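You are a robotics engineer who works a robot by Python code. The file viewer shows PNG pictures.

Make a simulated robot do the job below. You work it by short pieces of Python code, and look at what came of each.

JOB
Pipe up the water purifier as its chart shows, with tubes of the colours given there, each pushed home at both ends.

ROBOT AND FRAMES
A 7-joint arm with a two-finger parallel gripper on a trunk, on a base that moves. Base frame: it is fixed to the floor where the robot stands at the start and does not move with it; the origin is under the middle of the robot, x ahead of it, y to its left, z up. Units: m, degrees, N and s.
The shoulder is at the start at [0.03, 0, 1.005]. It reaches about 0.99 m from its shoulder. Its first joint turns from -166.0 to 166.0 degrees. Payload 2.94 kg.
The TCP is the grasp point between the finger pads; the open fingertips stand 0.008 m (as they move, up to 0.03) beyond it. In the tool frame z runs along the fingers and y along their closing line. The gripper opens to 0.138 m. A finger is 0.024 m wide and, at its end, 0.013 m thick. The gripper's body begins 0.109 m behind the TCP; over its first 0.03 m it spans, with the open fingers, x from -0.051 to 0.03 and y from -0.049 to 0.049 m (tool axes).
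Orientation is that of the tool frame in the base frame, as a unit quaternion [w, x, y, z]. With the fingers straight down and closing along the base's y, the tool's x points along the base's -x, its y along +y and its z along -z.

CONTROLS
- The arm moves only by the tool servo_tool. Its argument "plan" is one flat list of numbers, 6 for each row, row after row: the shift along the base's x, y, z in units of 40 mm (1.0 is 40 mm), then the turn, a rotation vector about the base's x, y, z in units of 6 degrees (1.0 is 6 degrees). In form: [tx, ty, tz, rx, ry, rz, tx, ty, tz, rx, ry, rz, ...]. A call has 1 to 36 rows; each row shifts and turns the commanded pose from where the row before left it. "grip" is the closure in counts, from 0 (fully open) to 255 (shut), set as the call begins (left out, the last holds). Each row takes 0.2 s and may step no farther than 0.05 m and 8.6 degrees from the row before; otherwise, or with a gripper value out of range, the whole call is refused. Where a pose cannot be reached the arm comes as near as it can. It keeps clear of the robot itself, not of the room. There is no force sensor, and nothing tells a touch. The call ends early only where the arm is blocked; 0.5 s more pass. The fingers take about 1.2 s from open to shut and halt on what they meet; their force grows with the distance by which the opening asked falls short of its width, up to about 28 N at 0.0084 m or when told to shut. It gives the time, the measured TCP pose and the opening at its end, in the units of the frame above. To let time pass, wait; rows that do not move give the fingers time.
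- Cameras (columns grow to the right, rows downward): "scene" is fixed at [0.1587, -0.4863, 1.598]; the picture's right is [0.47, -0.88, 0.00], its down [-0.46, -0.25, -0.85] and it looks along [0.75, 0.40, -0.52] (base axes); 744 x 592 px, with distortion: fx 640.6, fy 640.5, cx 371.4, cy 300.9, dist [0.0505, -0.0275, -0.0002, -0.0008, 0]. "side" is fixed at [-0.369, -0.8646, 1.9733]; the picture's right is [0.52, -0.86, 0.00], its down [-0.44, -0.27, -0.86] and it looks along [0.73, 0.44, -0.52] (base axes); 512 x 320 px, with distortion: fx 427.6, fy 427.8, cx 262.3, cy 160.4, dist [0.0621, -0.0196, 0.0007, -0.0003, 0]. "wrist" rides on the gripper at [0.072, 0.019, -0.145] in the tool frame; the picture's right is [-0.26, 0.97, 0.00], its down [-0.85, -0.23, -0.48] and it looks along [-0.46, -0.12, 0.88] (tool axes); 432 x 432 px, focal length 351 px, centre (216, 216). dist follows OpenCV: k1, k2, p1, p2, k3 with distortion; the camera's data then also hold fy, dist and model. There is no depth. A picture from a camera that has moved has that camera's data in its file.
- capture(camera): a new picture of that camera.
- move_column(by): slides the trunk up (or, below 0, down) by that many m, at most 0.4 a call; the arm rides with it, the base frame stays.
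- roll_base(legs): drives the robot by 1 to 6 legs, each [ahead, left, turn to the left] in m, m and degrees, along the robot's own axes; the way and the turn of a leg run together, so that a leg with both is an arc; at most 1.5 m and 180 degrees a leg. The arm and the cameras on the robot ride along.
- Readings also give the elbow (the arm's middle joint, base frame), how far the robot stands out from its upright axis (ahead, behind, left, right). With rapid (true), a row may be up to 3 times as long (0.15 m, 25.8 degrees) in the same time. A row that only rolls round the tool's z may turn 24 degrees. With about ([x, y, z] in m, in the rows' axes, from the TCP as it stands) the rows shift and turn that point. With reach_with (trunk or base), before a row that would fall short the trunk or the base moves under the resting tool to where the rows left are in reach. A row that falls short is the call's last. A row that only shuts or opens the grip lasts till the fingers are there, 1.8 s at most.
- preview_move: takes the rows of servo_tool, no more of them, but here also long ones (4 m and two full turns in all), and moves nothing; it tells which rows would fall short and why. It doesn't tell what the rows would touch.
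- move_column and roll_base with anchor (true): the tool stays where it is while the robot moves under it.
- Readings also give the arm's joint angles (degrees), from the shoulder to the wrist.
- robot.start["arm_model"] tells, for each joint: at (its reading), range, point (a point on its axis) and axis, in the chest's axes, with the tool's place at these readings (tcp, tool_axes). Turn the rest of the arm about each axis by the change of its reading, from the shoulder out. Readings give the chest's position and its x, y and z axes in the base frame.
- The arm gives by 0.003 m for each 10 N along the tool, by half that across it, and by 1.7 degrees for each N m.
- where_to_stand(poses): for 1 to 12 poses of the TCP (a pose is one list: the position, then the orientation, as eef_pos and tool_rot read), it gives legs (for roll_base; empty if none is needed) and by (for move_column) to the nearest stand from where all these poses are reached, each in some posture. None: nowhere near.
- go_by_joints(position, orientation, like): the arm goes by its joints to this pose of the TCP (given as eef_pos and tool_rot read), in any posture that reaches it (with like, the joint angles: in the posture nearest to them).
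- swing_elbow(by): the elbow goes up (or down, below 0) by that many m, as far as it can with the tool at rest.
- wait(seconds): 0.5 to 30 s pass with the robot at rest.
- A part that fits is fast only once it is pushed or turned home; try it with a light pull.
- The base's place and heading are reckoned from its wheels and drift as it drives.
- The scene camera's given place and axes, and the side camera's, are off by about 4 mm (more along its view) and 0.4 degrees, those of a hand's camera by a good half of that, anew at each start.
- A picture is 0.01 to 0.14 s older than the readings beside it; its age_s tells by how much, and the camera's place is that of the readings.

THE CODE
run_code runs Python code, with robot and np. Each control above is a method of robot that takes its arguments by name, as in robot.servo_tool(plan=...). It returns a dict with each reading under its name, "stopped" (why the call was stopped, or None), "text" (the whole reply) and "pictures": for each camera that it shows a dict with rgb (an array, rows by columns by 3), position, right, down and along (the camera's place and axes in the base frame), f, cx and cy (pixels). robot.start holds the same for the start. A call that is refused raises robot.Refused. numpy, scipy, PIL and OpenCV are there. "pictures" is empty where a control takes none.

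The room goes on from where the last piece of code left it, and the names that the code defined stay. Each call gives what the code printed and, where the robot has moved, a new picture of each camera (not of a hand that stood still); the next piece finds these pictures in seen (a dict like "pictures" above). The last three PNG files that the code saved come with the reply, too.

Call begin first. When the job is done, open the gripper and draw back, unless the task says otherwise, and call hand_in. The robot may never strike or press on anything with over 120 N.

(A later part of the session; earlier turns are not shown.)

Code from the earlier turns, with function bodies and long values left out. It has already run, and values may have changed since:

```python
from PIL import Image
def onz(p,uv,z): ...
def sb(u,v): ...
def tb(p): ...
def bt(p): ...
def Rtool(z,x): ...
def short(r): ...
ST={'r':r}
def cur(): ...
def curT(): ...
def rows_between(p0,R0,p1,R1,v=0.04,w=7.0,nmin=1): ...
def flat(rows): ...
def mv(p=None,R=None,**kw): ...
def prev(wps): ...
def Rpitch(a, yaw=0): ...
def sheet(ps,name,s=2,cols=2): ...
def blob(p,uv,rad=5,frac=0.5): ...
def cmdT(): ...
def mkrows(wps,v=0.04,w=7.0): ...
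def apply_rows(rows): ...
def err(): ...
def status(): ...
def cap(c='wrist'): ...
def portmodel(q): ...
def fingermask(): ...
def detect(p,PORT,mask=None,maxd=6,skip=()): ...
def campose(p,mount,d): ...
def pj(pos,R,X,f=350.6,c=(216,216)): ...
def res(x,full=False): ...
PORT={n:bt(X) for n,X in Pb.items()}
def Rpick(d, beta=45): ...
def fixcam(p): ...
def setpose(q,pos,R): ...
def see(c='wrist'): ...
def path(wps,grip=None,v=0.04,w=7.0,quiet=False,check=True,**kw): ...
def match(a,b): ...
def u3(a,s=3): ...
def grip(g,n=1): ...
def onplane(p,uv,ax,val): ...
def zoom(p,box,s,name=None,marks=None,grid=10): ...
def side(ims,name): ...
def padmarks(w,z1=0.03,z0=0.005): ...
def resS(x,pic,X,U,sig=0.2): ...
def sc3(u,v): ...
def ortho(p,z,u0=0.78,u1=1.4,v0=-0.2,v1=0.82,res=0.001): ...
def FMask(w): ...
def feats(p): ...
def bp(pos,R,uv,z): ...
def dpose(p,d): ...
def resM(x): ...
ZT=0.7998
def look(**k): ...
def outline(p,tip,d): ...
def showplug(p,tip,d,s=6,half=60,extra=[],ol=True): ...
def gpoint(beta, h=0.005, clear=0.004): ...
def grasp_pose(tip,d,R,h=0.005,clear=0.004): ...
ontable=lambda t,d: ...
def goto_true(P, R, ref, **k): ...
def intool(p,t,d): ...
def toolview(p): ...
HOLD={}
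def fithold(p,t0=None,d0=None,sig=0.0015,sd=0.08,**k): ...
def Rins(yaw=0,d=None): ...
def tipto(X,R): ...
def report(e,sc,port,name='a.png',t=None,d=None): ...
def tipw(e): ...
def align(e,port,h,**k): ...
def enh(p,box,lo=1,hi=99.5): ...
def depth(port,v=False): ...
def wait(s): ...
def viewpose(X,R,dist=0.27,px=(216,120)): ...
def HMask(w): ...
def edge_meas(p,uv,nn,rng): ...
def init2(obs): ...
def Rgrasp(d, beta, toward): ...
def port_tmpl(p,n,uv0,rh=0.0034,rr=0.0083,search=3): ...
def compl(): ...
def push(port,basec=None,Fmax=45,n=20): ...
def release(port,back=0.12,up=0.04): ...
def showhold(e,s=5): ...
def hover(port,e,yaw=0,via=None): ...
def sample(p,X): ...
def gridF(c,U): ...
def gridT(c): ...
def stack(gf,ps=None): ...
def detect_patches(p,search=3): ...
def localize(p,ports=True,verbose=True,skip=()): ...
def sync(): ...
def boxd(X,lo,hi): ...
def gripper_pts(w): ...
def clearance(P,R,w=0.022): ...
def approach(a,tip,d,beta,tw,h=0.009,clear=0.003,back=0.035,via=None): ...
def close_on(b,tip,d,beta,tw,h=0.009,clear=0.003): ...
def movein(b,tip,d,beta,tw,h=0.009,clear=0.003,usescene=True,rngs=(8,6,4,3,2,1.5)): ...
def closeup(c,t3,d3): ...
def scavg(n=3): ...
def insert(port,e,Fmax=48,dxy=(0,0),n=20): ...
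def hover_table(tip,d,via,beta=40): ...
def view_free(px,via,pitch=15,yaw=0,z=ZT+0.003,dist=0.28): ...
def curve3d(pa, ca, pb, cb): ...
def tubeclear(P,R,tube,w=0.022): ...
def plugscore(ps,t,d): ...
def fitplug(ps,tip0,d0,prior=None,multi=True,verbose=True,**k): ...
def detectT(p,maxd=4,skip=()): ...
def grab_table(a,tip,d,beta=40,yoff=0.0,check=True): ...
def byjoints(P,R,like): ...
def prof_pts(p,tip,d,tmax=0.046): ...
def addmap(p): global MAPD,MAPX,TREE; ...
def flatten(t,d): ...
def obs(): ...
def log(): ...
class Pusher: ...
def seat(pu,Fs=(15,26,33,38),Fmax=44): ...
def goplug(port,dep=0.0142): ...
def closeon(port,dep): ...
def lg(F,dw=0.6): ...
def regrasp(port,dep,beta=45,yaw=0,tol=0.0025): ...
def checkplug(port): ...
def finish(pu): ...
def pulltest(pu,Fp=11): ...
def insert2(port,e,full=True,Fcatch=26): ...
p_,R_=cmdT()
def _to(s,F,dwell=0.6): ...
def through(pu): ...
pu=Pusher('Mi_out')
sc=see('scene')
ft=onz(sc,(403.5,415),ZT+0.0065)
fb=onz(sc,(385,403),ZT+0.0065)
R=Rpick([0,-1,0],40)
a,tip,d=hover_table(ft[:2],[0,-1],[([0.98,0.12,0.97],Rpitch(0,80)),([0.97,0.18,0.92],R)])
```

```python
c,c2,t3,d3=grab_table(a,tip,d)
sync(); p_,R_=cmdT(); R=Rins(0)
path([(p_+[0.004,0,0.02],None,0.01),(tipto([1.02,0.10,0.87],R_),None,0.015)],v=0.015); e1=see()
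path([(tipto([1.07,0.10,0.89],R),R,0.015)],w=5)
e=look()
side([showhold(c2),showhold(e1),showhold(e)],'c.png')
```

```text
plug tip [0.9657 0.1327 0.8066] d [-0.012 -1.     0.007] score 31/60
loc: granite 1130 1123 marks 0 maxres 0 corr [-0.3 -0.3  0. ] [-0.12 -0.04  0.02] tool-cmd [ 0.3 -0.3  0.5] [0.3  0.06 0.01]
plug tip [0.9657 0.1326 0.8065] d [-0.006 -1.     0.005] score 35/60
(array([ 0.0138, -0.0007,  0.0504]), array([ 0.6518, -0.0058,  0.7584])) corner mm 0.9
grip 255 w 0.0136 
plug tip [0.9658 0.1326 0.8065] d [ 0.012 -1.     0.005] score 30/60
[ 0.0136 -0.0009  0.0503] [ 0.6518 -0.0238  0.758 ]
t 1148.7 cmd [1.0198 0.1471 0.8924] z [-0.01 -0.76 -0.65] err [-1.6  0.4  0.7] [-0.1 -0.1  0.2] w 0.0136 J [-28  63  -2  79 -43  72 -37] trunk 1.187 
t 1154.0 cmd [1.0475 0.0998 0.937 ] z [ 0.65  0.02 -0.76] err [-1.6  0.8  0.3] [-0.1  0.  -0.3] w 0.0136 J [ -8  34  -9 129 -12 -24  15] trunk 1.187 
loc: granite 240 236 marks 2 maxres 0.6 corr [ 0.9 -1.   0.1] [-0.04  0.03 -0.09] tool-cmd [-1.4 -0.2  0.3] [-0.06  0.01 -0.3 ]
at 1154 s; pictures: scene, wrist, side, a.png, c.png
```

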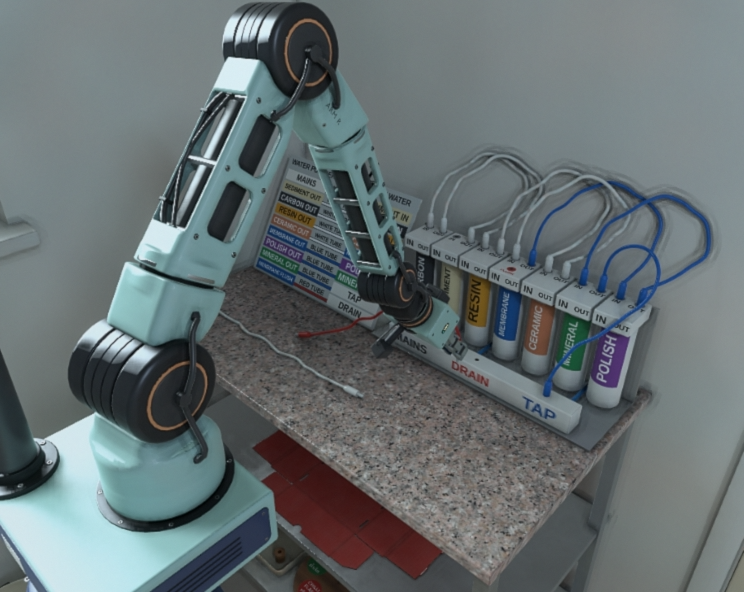

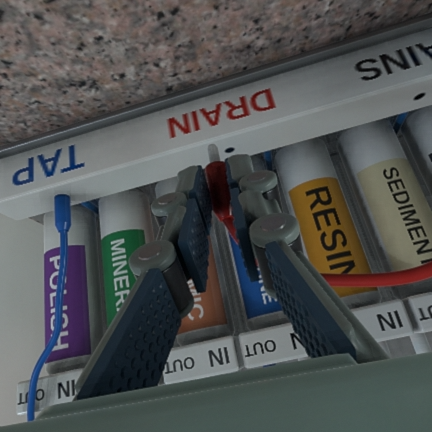

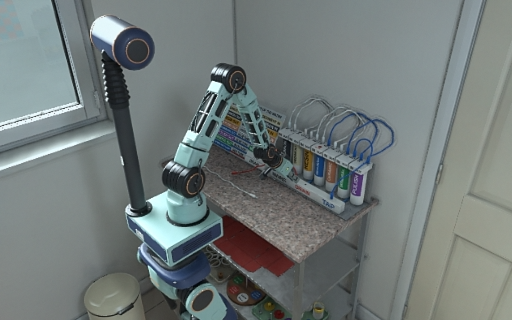

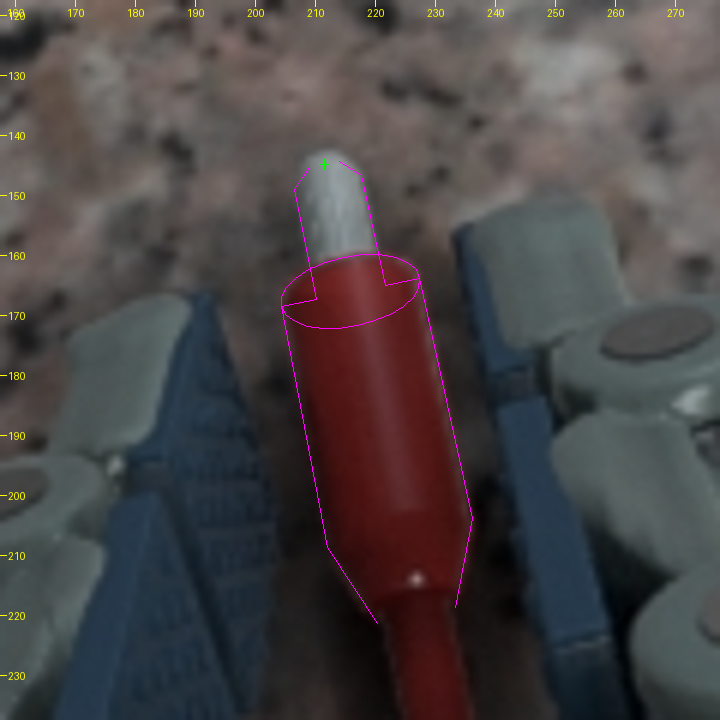

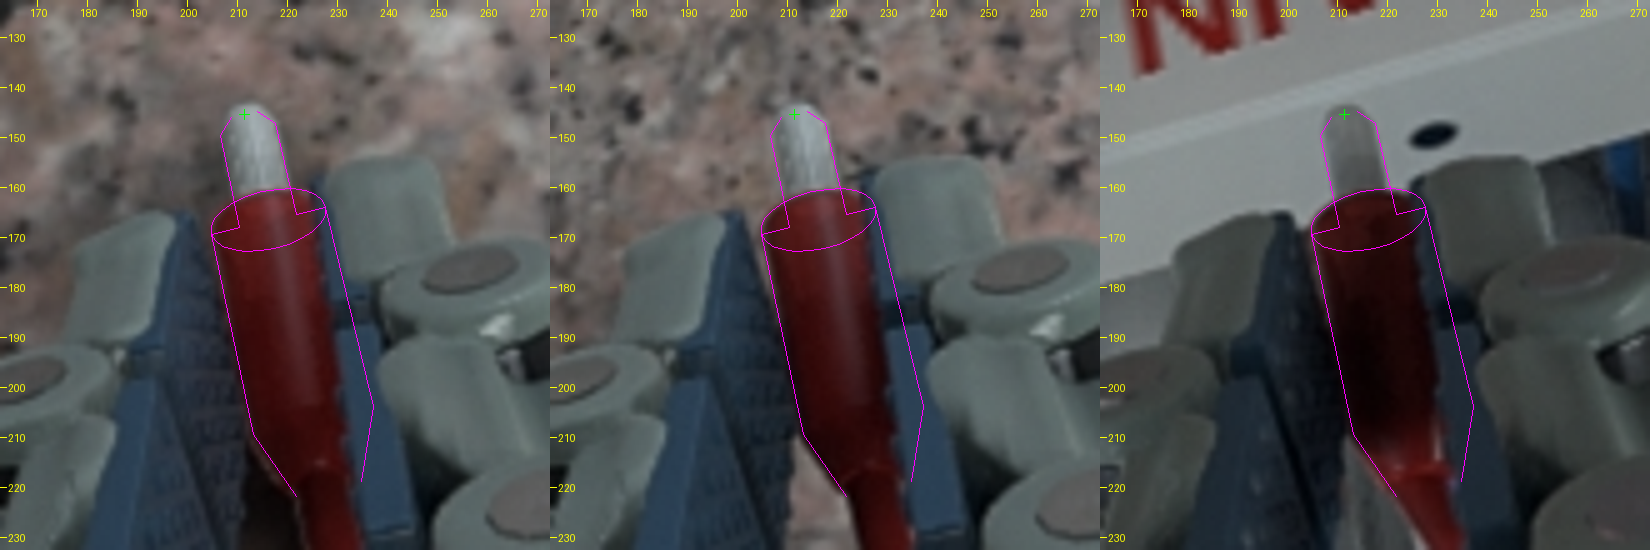

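```python
HOLD['t']=np.array([0.0138,-0.0006,0.0504]); dd=np.array([0.6518,-0.004,0.7584]); HOLD['d']=dd/np.linalg.norm(dd)
def insert2(port,e):
    def obs():
        e=look(skip=[port],verbose=False); return e,tipw(e)-PORT[port]
    mv(cmdT()[0]+PORT[port]+[0,0,0.0035]-tipw(e),None,v=0.005,quiet=True); e,r_=obs(); print('hover',(r_*1000).round(1),'marks',e['ports'])
    mv(cmdT()[0]+[0,0,0.0012]-r_,None,v=0.002,quiet=True); e,r_=obs(); print('hover',(r_*1000).round(1))
    for k in range(2):
        if np.abs(r_[:2]).max()>0.0006:
            mv(cmdT()[0]+[0,0,0.001]-r_,None,v=0.002,quiet=True); e,r_=obs(); print('hover',(r_*1000).round(1))
    pu=Pusher(port); pu.xy0=pu.xy0-pu.r[:2]
    for F in (12,12,14,18,20,22,26):
        dep=pu.to(F,0.5)
        if dep<0.0022 and pu.F>10:
            print('MISS'); pu.to(-25); return pu,False
        if dep>0.0076: break
    return pu,through(pu)
e,sc=hover('DRAIN',e,via=[-0.03,0,0.025]); Image.open('a.png').save('b.png')
pu,ok=insert2('DRAIN',e); print(ok)
```

```text
t 1160.1 cmd [1.123  0.1065 0.909 ] z [ 0.65  0.   -0.76] err [-1.8  0.5  0.5] [-0.1 -0.3 -0.3] w 0.0136 J [ -8  44  -9 113 -10 -18  15] trunk 1.187 
loc: granite 42 41 marks 1 maxres 0.0 corr [-0.2 -0.1 -0.2] [ 0.02  0.02 -0.05] tool-cmd [-2.4  0.3  0.6] [-0.1  -0.19 -0.26]
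tip-port mm [-0.9  0.4 12.4] d [ 0.003 -0.002 -1.   ]
hover [0.8 0.1 3. ] marks {}
hover [-0.5  0.2  2.3]
 0.64(0.9,0.0) F1 t0.003; 3.27(0.7,0.2) F2 t0.001; 4.87(0.6,0.3) F8 t0.005; 7.68(0.8,0.3) F7 t0.004; 8.39(1.0,0.3) F11 t0.005; 9.50(1.5,0.3) F20 t0.012; 10.01(2.2,0.5) F28 t0.015; 10.42(2.5,0.5) F32 t0.018; 12.21(2.6,0.5) F31 t0.019; 13.96(2.4,0.5) F31 t0.020;
 13.83(2.1,0.5) F16 t0.017; 13.86(2.1,0.6) F27 t0.017; 14.17(2.4,0.5) F33 t0.020; 14.05(2.3,0.5) F40 t0.024; 14.16(2.5,0.5) F45 t0.024;
 14.31(2.0,0.4) F9 t0.014; 14.36(1.2,0.4) F-0 t0.006; 14.24(0.8,0.5) F-4 t0.004; 14.15(0.5,0.4) F-8 t0.002; 14.14(0.1,0.4) F-11 t-0.001; 14.15(0.2,0.4) F-0 t0.003;
  pull: holds 14.16 -> 14.15
 14.55(1.1,0.4) F18 t0.010; 14.57(1.7,0.4) F38 t0.022; 14.70(1.6,0.3) F15 t0.014; 14.55(1.1,0.3) F1 t0.006;
  final 14.55 (stop 14.16)
True
at 1193 s; pictures: scene, wrist, side, b.png, a.png
```

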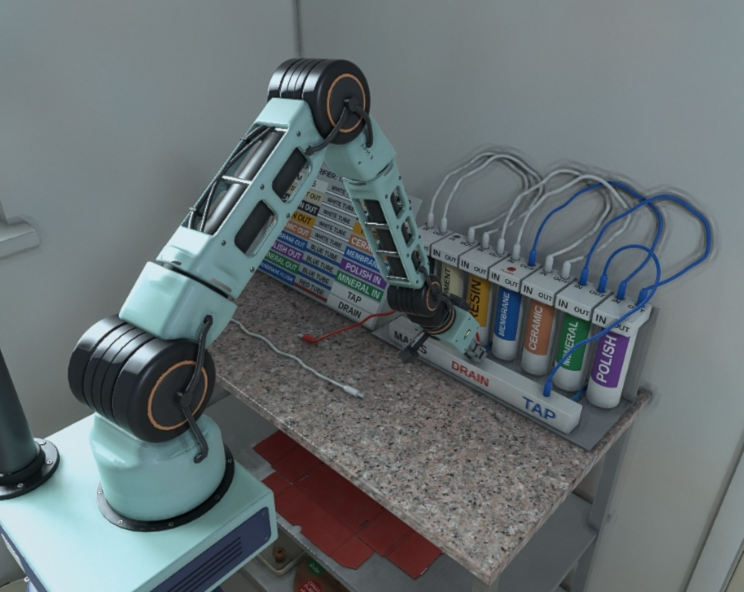

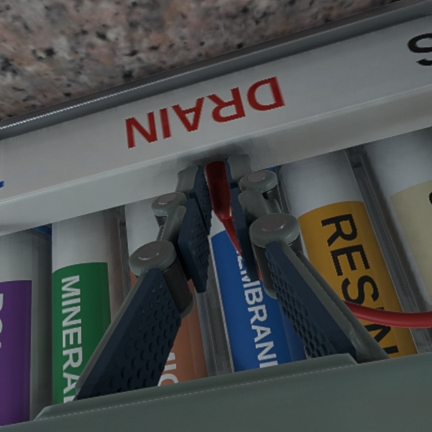

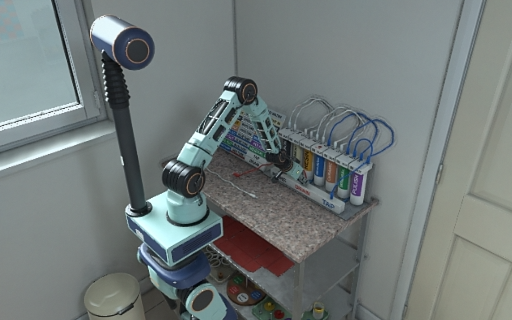

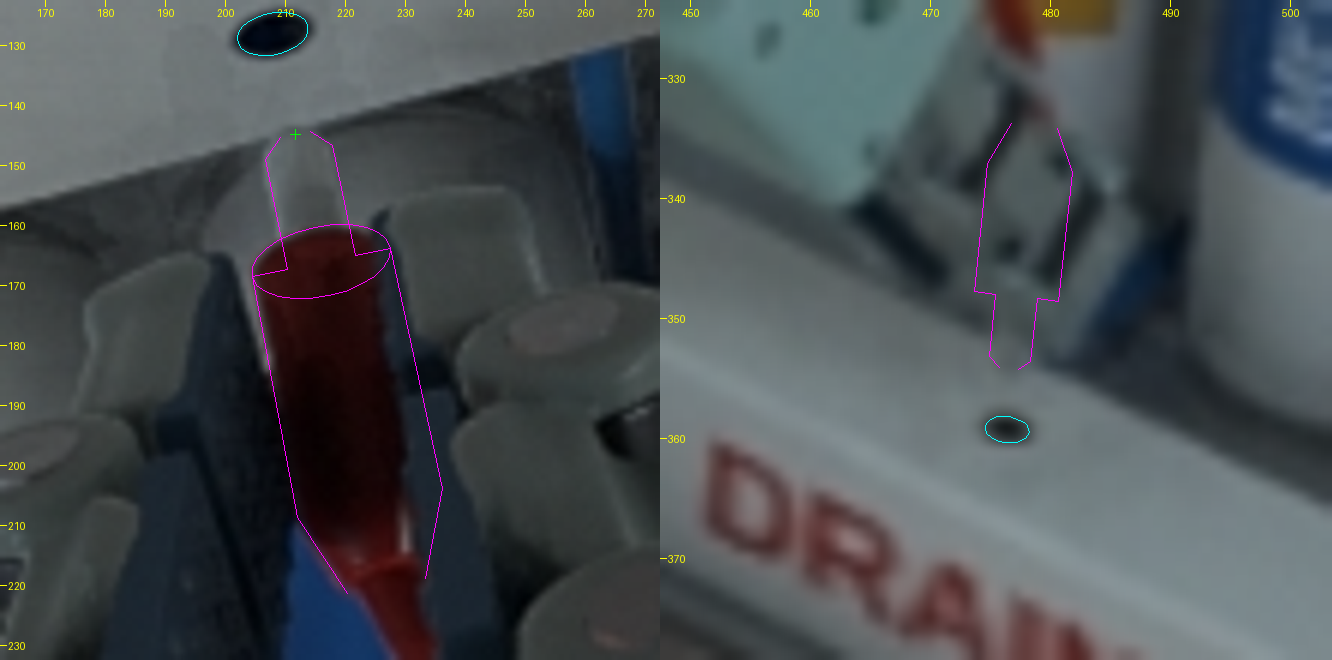

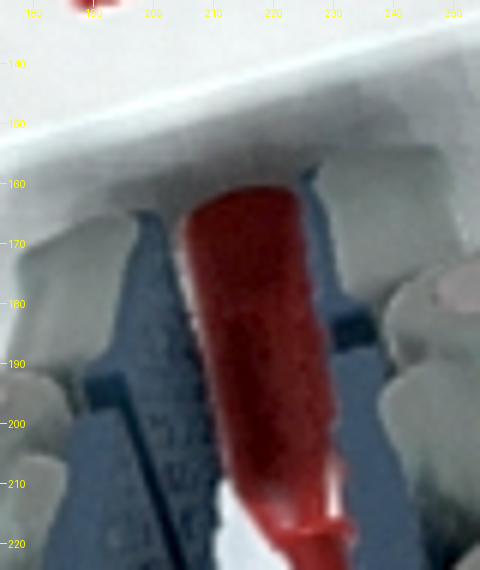

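```python
release('DRAIN',back=0.07,up=0.02); sync()
mv(cmdT()[0]+[-0.04,-0.03,0.04],None,v=0.015); mv(cmdT()[0]+[-0.01,0,0.13],Rpitch(25,0),v=0.025)
byjoints([0.99,0.07,1.12],Rpitch(15,0),[5,10,0,110,0,45,0])
sc=see('scene')
side([zoom(sc,(260,260,560,420),4,grid=10)],'b.png')
```

```text
grip 216 w 0.0213 
t 1195.3 cmd [1.0537 0.1056 0.9015] z [ 0.65  0.   -0.76] err [-1.3 -0.2 -0.5] [-0.  -0.4 -0.2] w 0.0213 J [-11  41 -11 127  -8 -28  14] trunk 1.186 
t 1196.7 cmd [1.0124 0.0754 0.941 ] z [ 0.66  0.   -0.75] err [-1.2  0.   0.7] [0. 0. 0.] w 0.0213 J [ -6  31 -11 135 -14 -28  14] trunk 1.186 
t 1198.5 cmd [1.0024 0.0754 1.071 ] z [ 0.42  0.   -0.91] err [-1.7  1.   1.5] [ 0.2  0.5 -0.2] w 0.0213 J [ 32  14  32 121 -15  23  10] trunk 1.186 
t 1200.2 cmd [0.9905 0.0703 1.1208] z [ 0.26 -0.   -0.96] err [0. 0. 0.] [0. 0. 0.] w 0.0213 J [  6  11   3 110   0  44  -4] trunk 1.186
at 1200 s; pictures: scene, wrist, side, b.png
```

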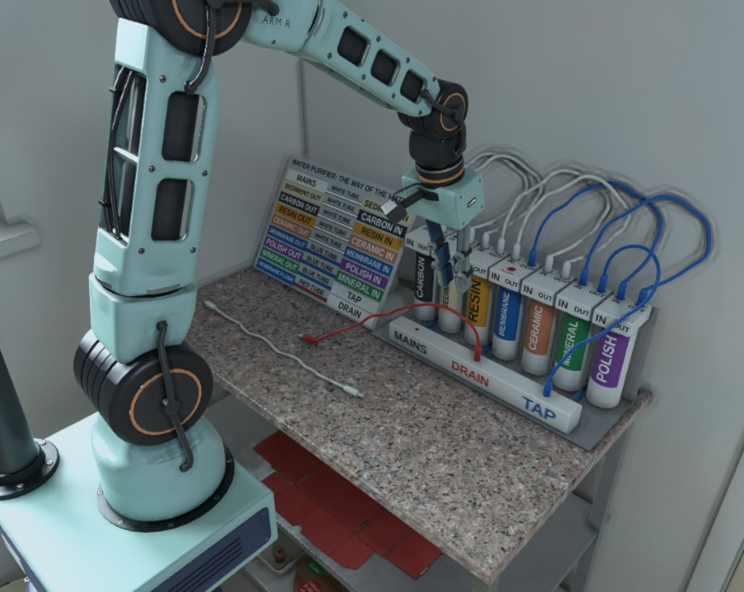

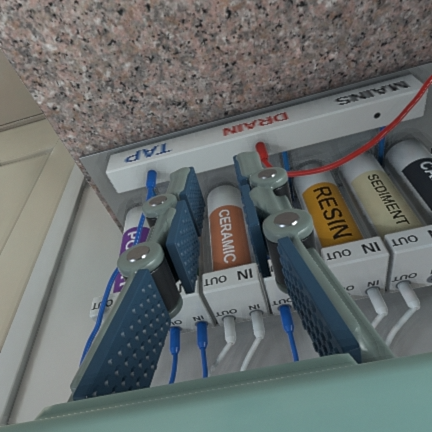

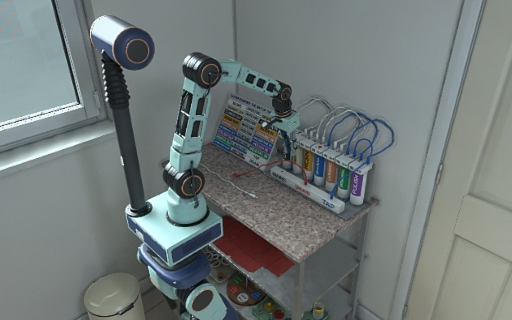

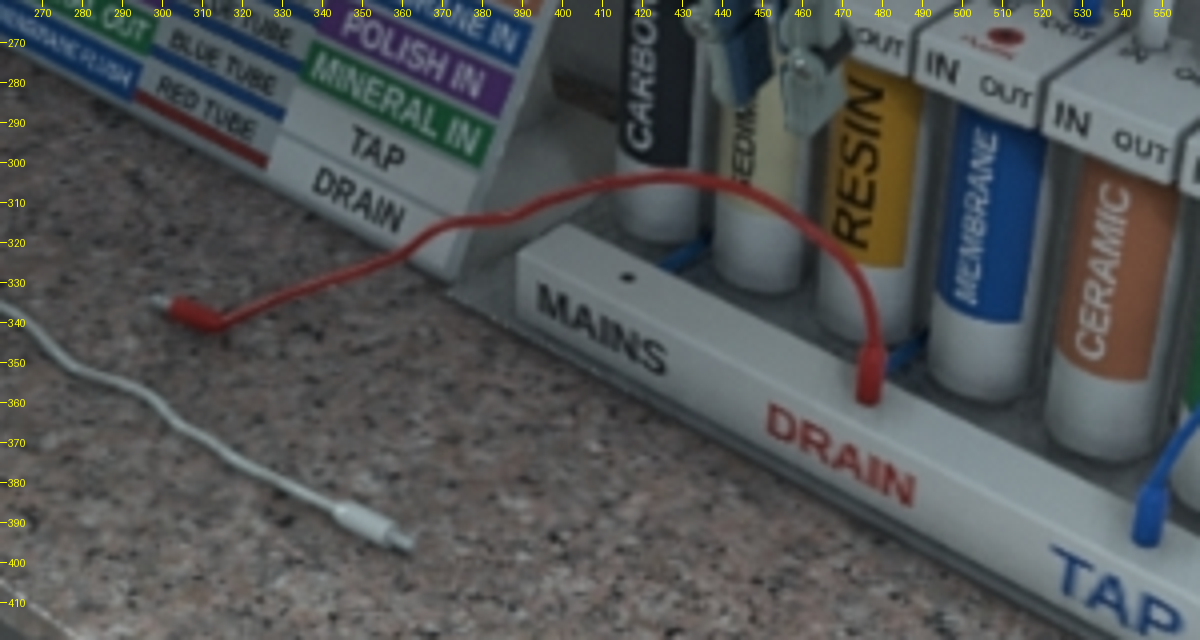

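```python
a,sc=view_free((297.5,334.5),[([0.97,0.25,1.1],Rpitch(0,-60))],pitch=-15,yaw=-88,z=ZT+0.0065,dist=0.27)
```

```text
[1.0024 0.4682 0.8063]
t 1204.3 cmd [1.0115 0.4137 0.9268] z [-0.01  0.26 -0.97] err [-0.7 -1.5 -0.3] [ 0.1 -0.2  0.2] w 0.0213 J [-24  48   3  86  18  42 100] trunk 1.186 
loc: granite 548 541 marks 0 maxres 0 corr [ 1.9 -0.7 -0.4] [ 0.08  0.04 -0.04] tool-cmd [ 1.8 -0.5 -0.4] [0.09 0.01 0.01]
at 1204 s; pictures: scene, wrist, side, a.png
```

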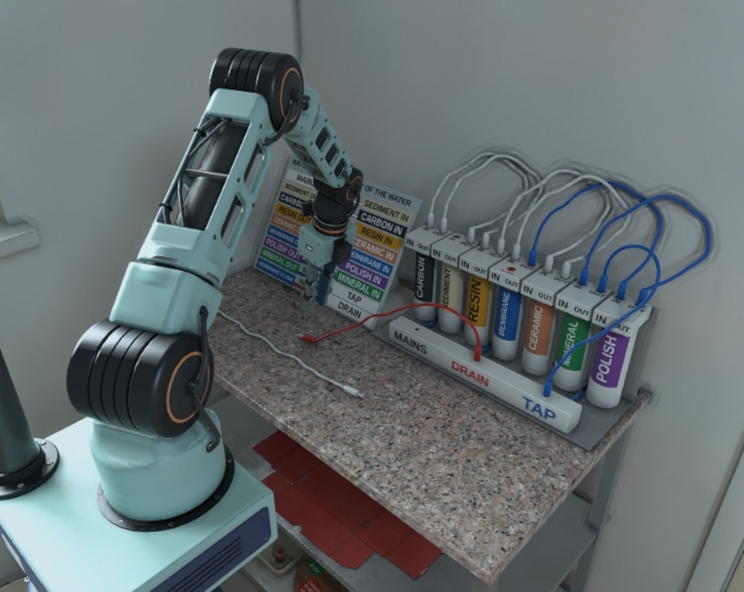

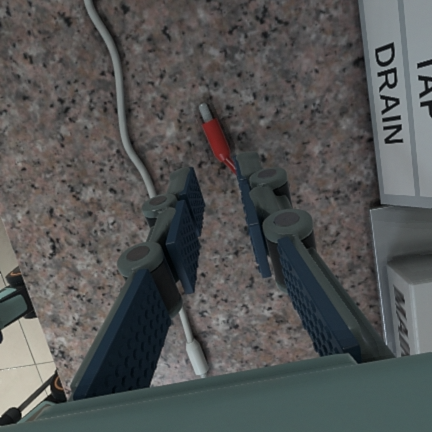

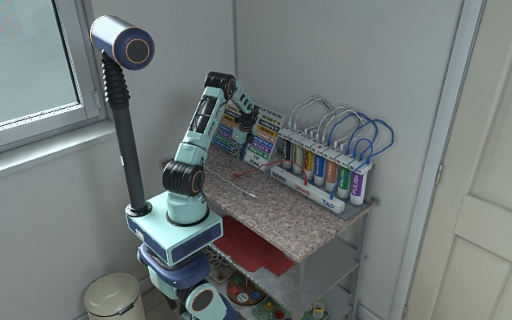

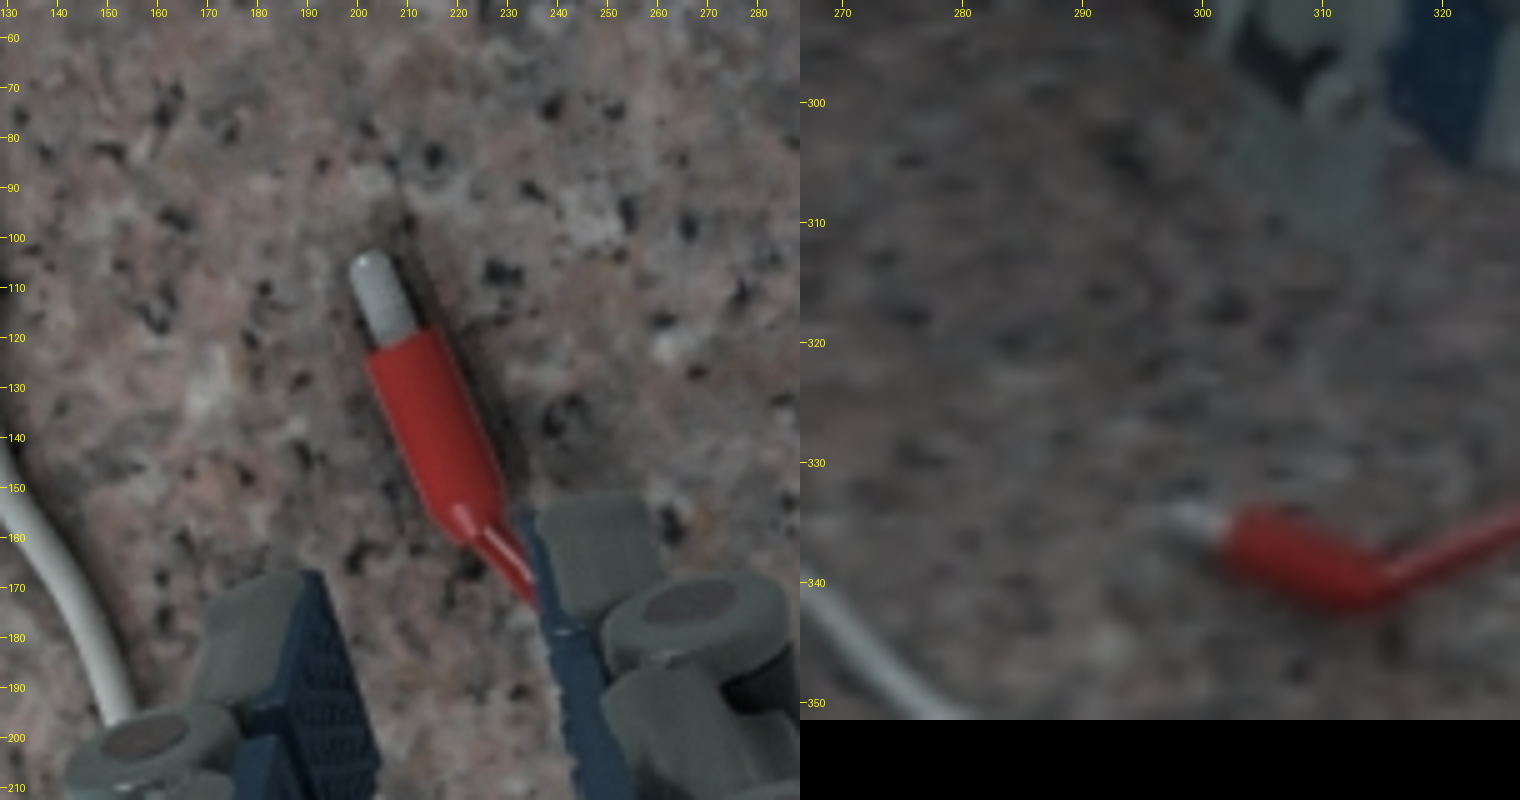

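```python
tip,d=init2([(a,(201.8,103.5),(225.5,159)),(sc,(297,334),(315,340))])
tip,d=fitplug([a],tip,d,ontable); tip,d=flatten(tip,d)
gp=dict(beta=52,tw=[0,0,-1],h=0.0058,clear=0.0035)
R=Rgrasp(d,52,[0,0,-1]); P,g,dt=grasp_pose(tip,d,R,h=0.0058,clear=0.0035); P=P-R@[0,-0.0006,0]; print(clearance(P,R))
goto_true(P+[0,0,0.03]+0.008*d,R,a,v=0.02,w=5); b=look(); sc=see('scene')
tip2,d2=fitplug([b],tip,d,ontable); print('moved',(tip2-tip)*1000)
side([showplug(a,tip,d,5,55),showplug(b,tip2,d2,5,55),zoom(sc,(280,260,440,370),5,grid=10)],'a.png')
```

```text
init [1.0033 0.4689 0.8067] [-0.2   0.98 -0.04] [array([-1.4, -0.9]), array([0.6, 0. ])]
plug tip [1.0037 0.4682 0.8063] d [-0.195  0.981 -0.003] score 44/60
{'finger': ('table', 0.7), 'knuckle': ('table', 21.5), 'body': ('bar', 56.5), 'cam': ('heads', 138.9)}
t 1205.7 cmd [1.0097 0.4325 0.8612] z [-0.12  0.6  -0.79] err [0.9 1.  0.7] [-0.  -0.  -0.2] w 0.0213 J [-2 63 23 83 29 38 69] trunk 1.186 
loc: granite 635 616 marks 0 maxres 0 corr [ 1.1 -1.6 -0.2] [0.13 0.05 0.03] tool-cmd [1.4 0.2 0.8] [ 0.17  0.05 -0.13]
plug tip [1.0038 0.468  0.8063] d [-0.189  0.982 -0.004] score 34/60
moved [ 0.062  -0.1905 -0.0108]
at 1206 s; pictures: scene, wrist, side, a.png
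```

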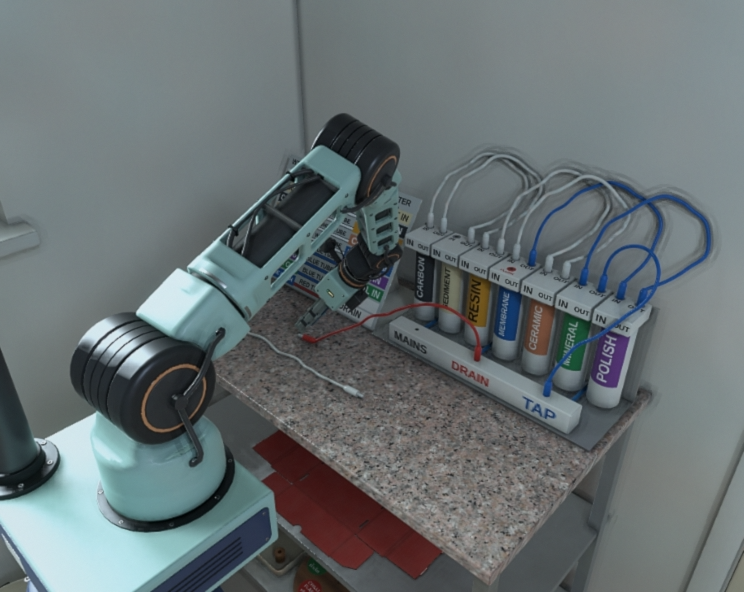

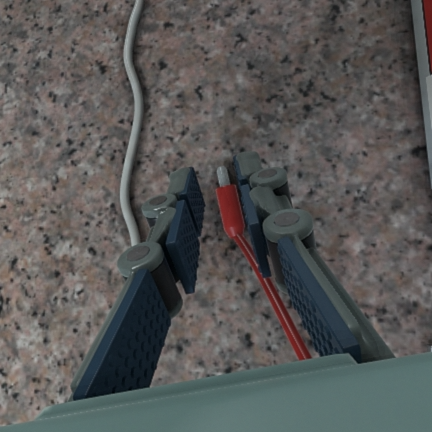

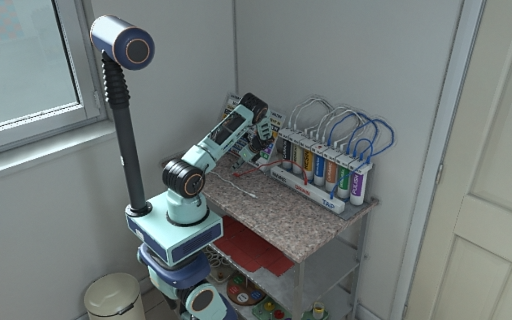

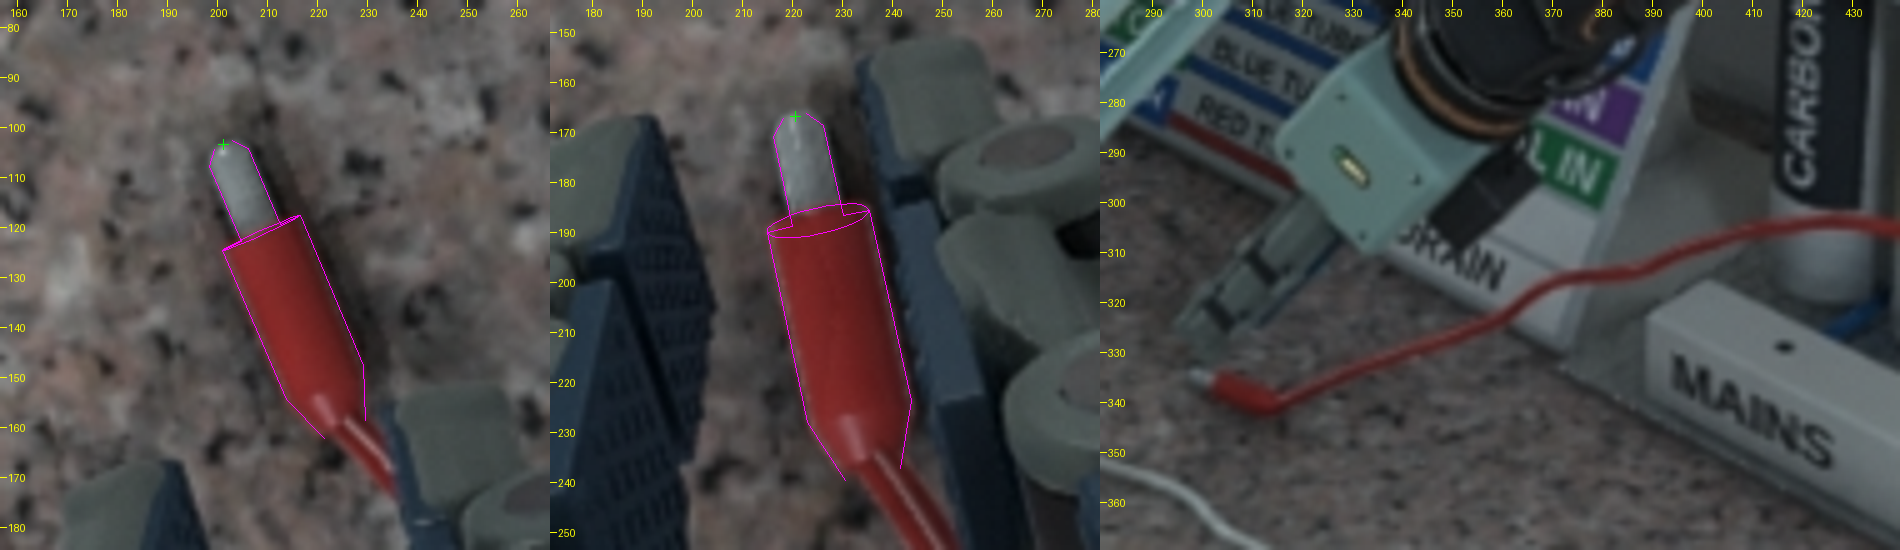

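```python
c,c2,t3,d3=grab_table(b,tip2,d2,beta=52)
tt,dd=intool(c,*flatten(t3,d3)); HOLD['t']=np.array([(tt[0]+HOLD['t'][0])/2,-0.0006,(tt[2]+HOLD['t'][2])/2]); dd[1]=0; HOLD['d']=dd/np.linalg.norm(dd); print(HOLD['t'],HOLD['d'])
sync(); p_,R_=cmdT(); R=Rins(0)
path([(p_+[0,0,0.025],None,0.008)]); e1=see()
path([(tipto([1.0,0.44,0.92],R_),None,0.015),(tipto([1.05,0.28,1.03],R),R,0.015)],w=4); e=look(); sc=see('scene')
side([showhold(c2),showhold(e1),showhold(e)],'c.png')
```

```text
plug tip [1.0037 0.468  0.8063] d [-0.193  0.981 -0.004] score 39/60
loc: granite 526 504 marks 0 maxres 0 corr [ 1.2 -1.7  1. ] [ 0.13  0.02 -0.03] tool-cmd [ 2.1 -0.6  0.7] [ 0.24  0.16 -0.16]
plug tip [1.0038 0.468  0.8064] d [-0.196  0.981 -0.002] score 49/60
(array([ 0.0206, -0.0015,  0.0472]), array([ 0.7868, -0.0049,  0.6171])) corner mm 0.9
grip 255 w 0.0124 
plug tip [1.0051 0.4682 0.8063] d [-0.182  0.983 -0.004] score 32/60
[ 0.0206 -0.0002  0.0473] [0.7856 0.0089 0.6187]
[ 0.0206 -0.0006  0.0473] [0.7879 0.     0.6158]
t 1209.6 cmd [1.0129 0.4252 0.8551] z [-0.12  0.6  -0.79] err [-0.2 -0.4 -0.4] [0. 0. 0.] w 0.0124 J [-2 64 23 83 29 38 68] trunk 1.186 
t 1217.3 cmd [1.0254 0.2806 1.0753] z [ 0.79  0.   -0.62] err [-0.2 -0.7 -0.3] [ 0.  -0.2  0. ] w 0.0124 J [-92  47 -77 130 -48 -19  94] trunk 1.186 
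loc: granite 0 0 marks 2 maxres 0.0 corr [-0.2 -0.1  0.2] [ 0.03 -0.02 -0.04] tool-cmd [-1.2 -1.   0.2] [ 0.11 -0.04  0.01]
at 1217 s; pictures: scene, wrist, side, a.png, c.png
```

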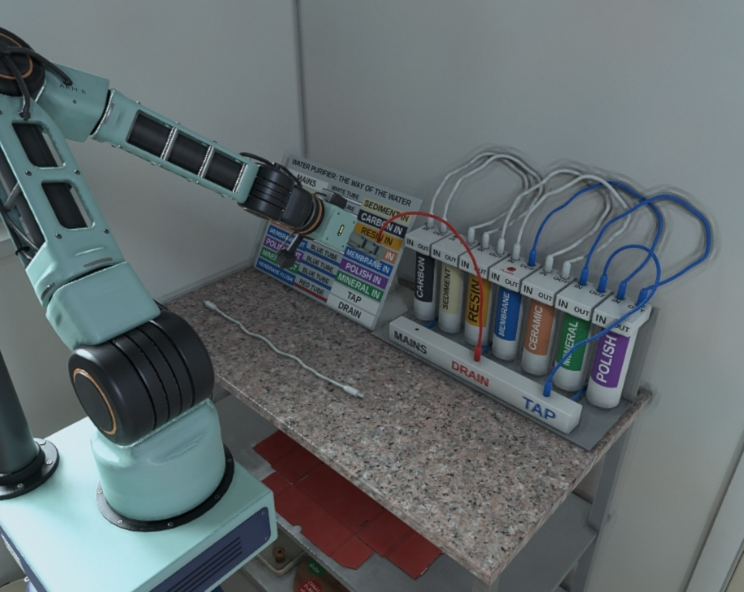

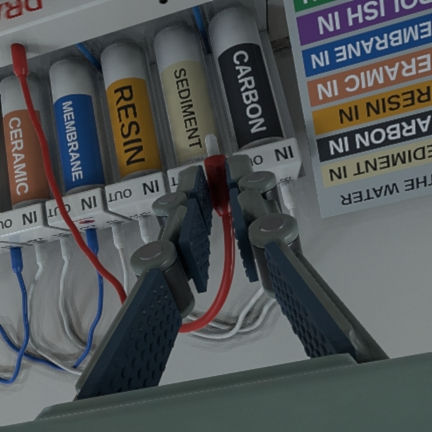

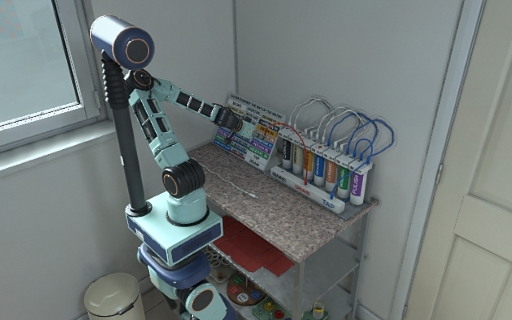

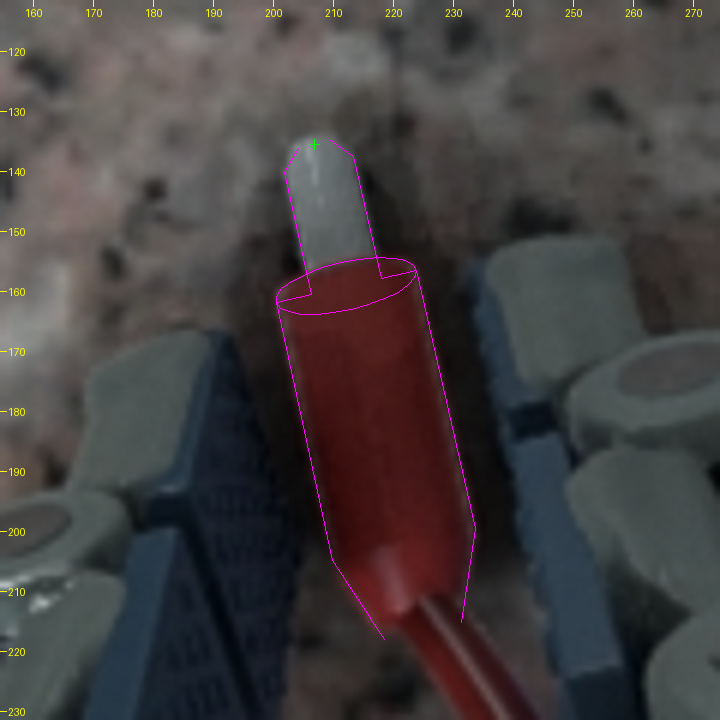

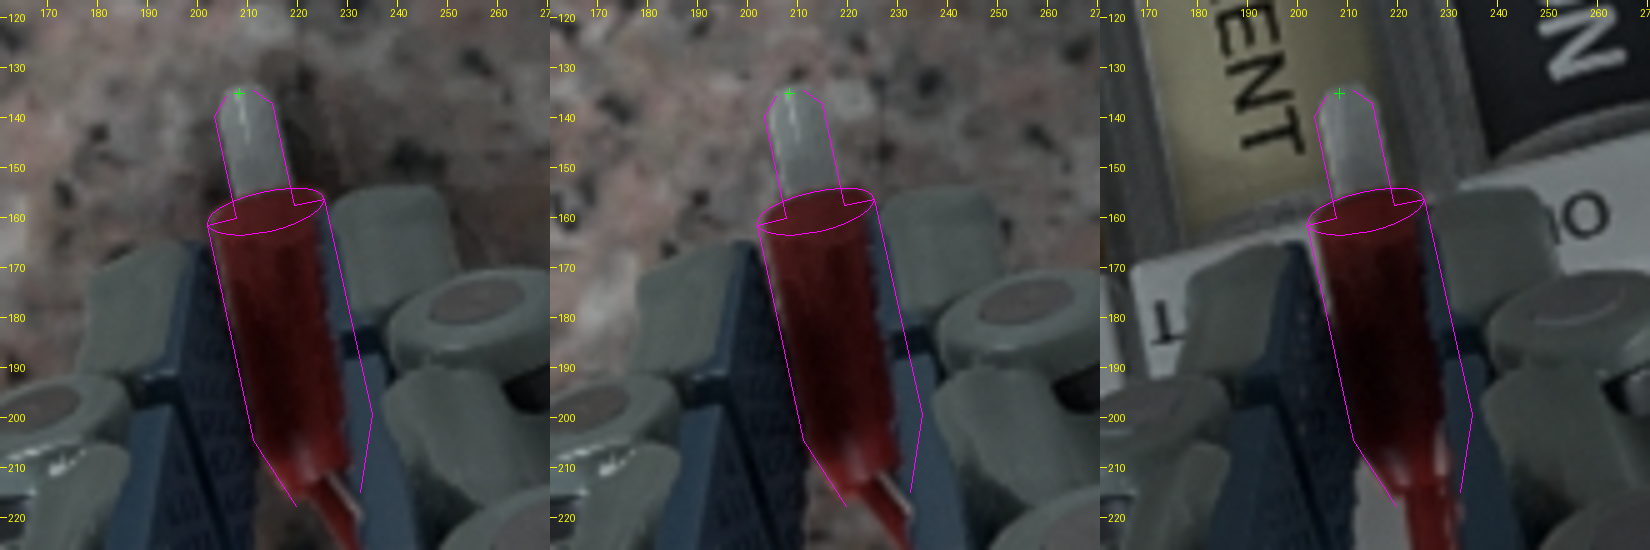

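```python
path([(tipto([1.09,0.20,1.04],R),R,0.012)])
ST['r']=robot.swing_elbow(by=0.15); sync(); status()
path([(tipto([1.14,0.125,1.04],R),R,0.012)]); e=look(); sc1=see('scene')
e,sc=hover('FL',e,via=[-0.04,0.0,0.02])
side([zoom(sc1,(380,130,680,430),2,grid=20),zoom(sc,(380,130,680,430),2,grid=20)],'b.png')
```

```text
t 1219.3 cmd [1.0654 0.2006 1.0853] z [ 0.79  0.   -0.62] err [-0.5 -0.6  1.3] [0.1 0.2 0.1] w 0.0124 J [-78  46 -78 129 -52 -28  88] trunk 1.188 
t 1221.4 cmd [1.0646 0.2001 1.0868] z [ 0.79  0.   -0.62] err [0. 0. 0.] [0. 0. 0.] w 0.0124 J [-46  19 -34 129  16 -15   1] trunk 1.186 
t 1223.4 cmd [1.1154 0.1256 1.0853] z [ 0.79  0.   -0.62] err [ 1.1  0.7 -1.1] [0.1 0.1 0.1] w 0.0124 J [-18  22 -17 122  -7 -15  13] trunk 1.186 
loc: granite 0 0 marks 11 maxres 0.2 corr [-0.3 -0.4  0.8] [-0.04  0.19 -0.  ] tool-cmd [-0.3  0.4 -0.4] [ 0.05  0.33 -0.02]
t 1225.7 cmd [1.2054 0.1061 1.0727] z [ 0.79  0.   -0.62] err [-0.7  0.3 -0.3] [0.1 0.1 0.1] w 0.0124 J [ -6  33  -7 104 -14  -9  17] trunk 1.186 
loc: granite 0 0 marks 10 maxres 0.2 corr [ 0.4 -0.3  0.8] [ 0.02  0.19 -0.04] tool-cmd [-0.6 -0.3 -0.6] [0.05 0.37 0.03]
tip-port mm [-0.6 -0.6 11.7] d [-0.006  0.001 -1.   ]
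at 1226 s; pictures: scene, wrist, side, a.png, b.png
```

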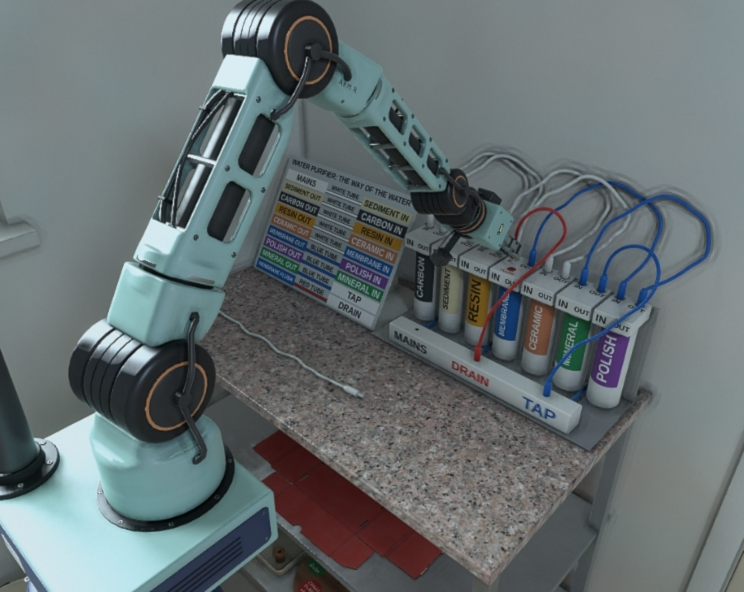

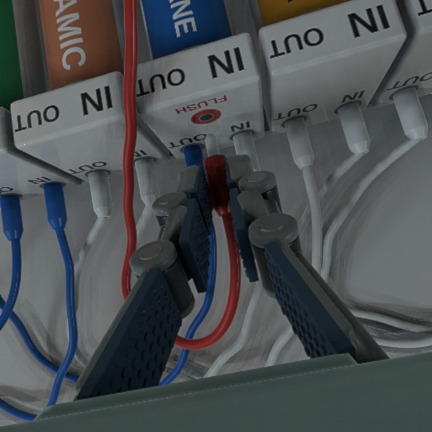

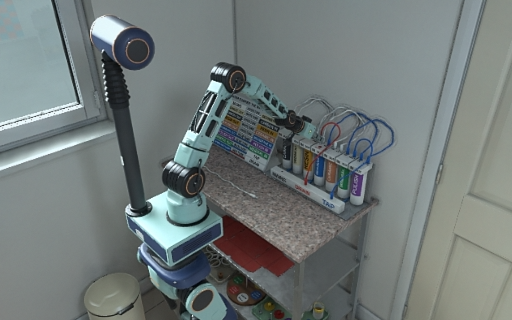

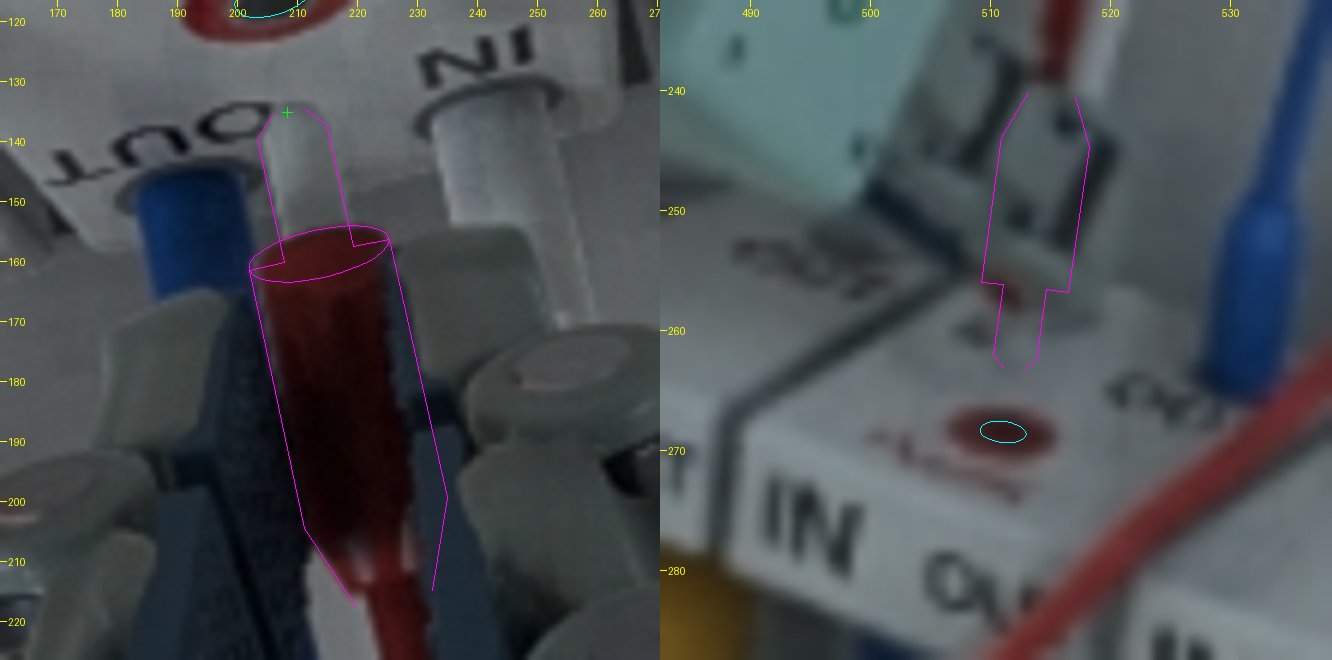

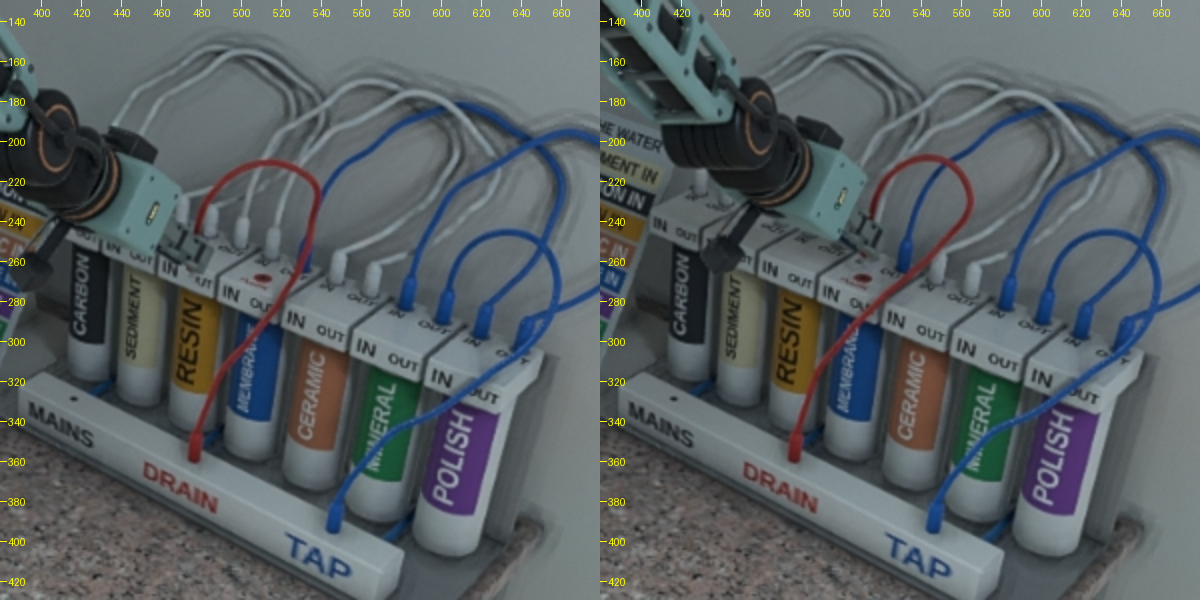

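```python
pu,ok=insert2('FL',e); print(ok)
```

```text
hover [-0.   0.2  3.1] marks {'tI2': 0.0, 'tO2': 0.0, 'fI2': 0.0, 'fO2': 0.1, 'tI3': 0.0, 'fI3': 0.1, 'tO4': 0.0, 'fI4': 0.1, 'fO4': 0.0}
hover [ 0.4 -0.6  1. ]
hover [-0.3  0.2  1. ]
 0.65(1.1,0.1) F5 t-0.004; 2.24(0.4,-0.4) F5 t-0.005; 3.18(0.4,-0.4) F10 t-0.004; 4.14(0.4,-0.3) F14 t-0.002; 4.71(0.5,-0.3) F17 t-0.000; 7.17(0.4,-0.3) F11 t-0.002; 8.21(0.5,-0.2) F21 t0.004; 8.23(0.5,-0.2) F14 t0.002; 8.26(0.5,-0.2) F24 t0.004; 8.91(0.6,-0.2) F27 t0.007; 9.10(0.6,-0.1) F33 t0.006; 9.45(0.8,-0.1) F36 t0.007; 9.49(0.9,-0.1) F38 t0.009; 9.80(1.3,0.0) F41 t0.012; 10.04(1.8,0.1) F45 t0.014; 10.07(1.8,0.1) F46 t0.014;
 10.23(1.3,0.1) F-1 t0.000;stall
False
at 1245 s; pictures: scene, wrist, side
```

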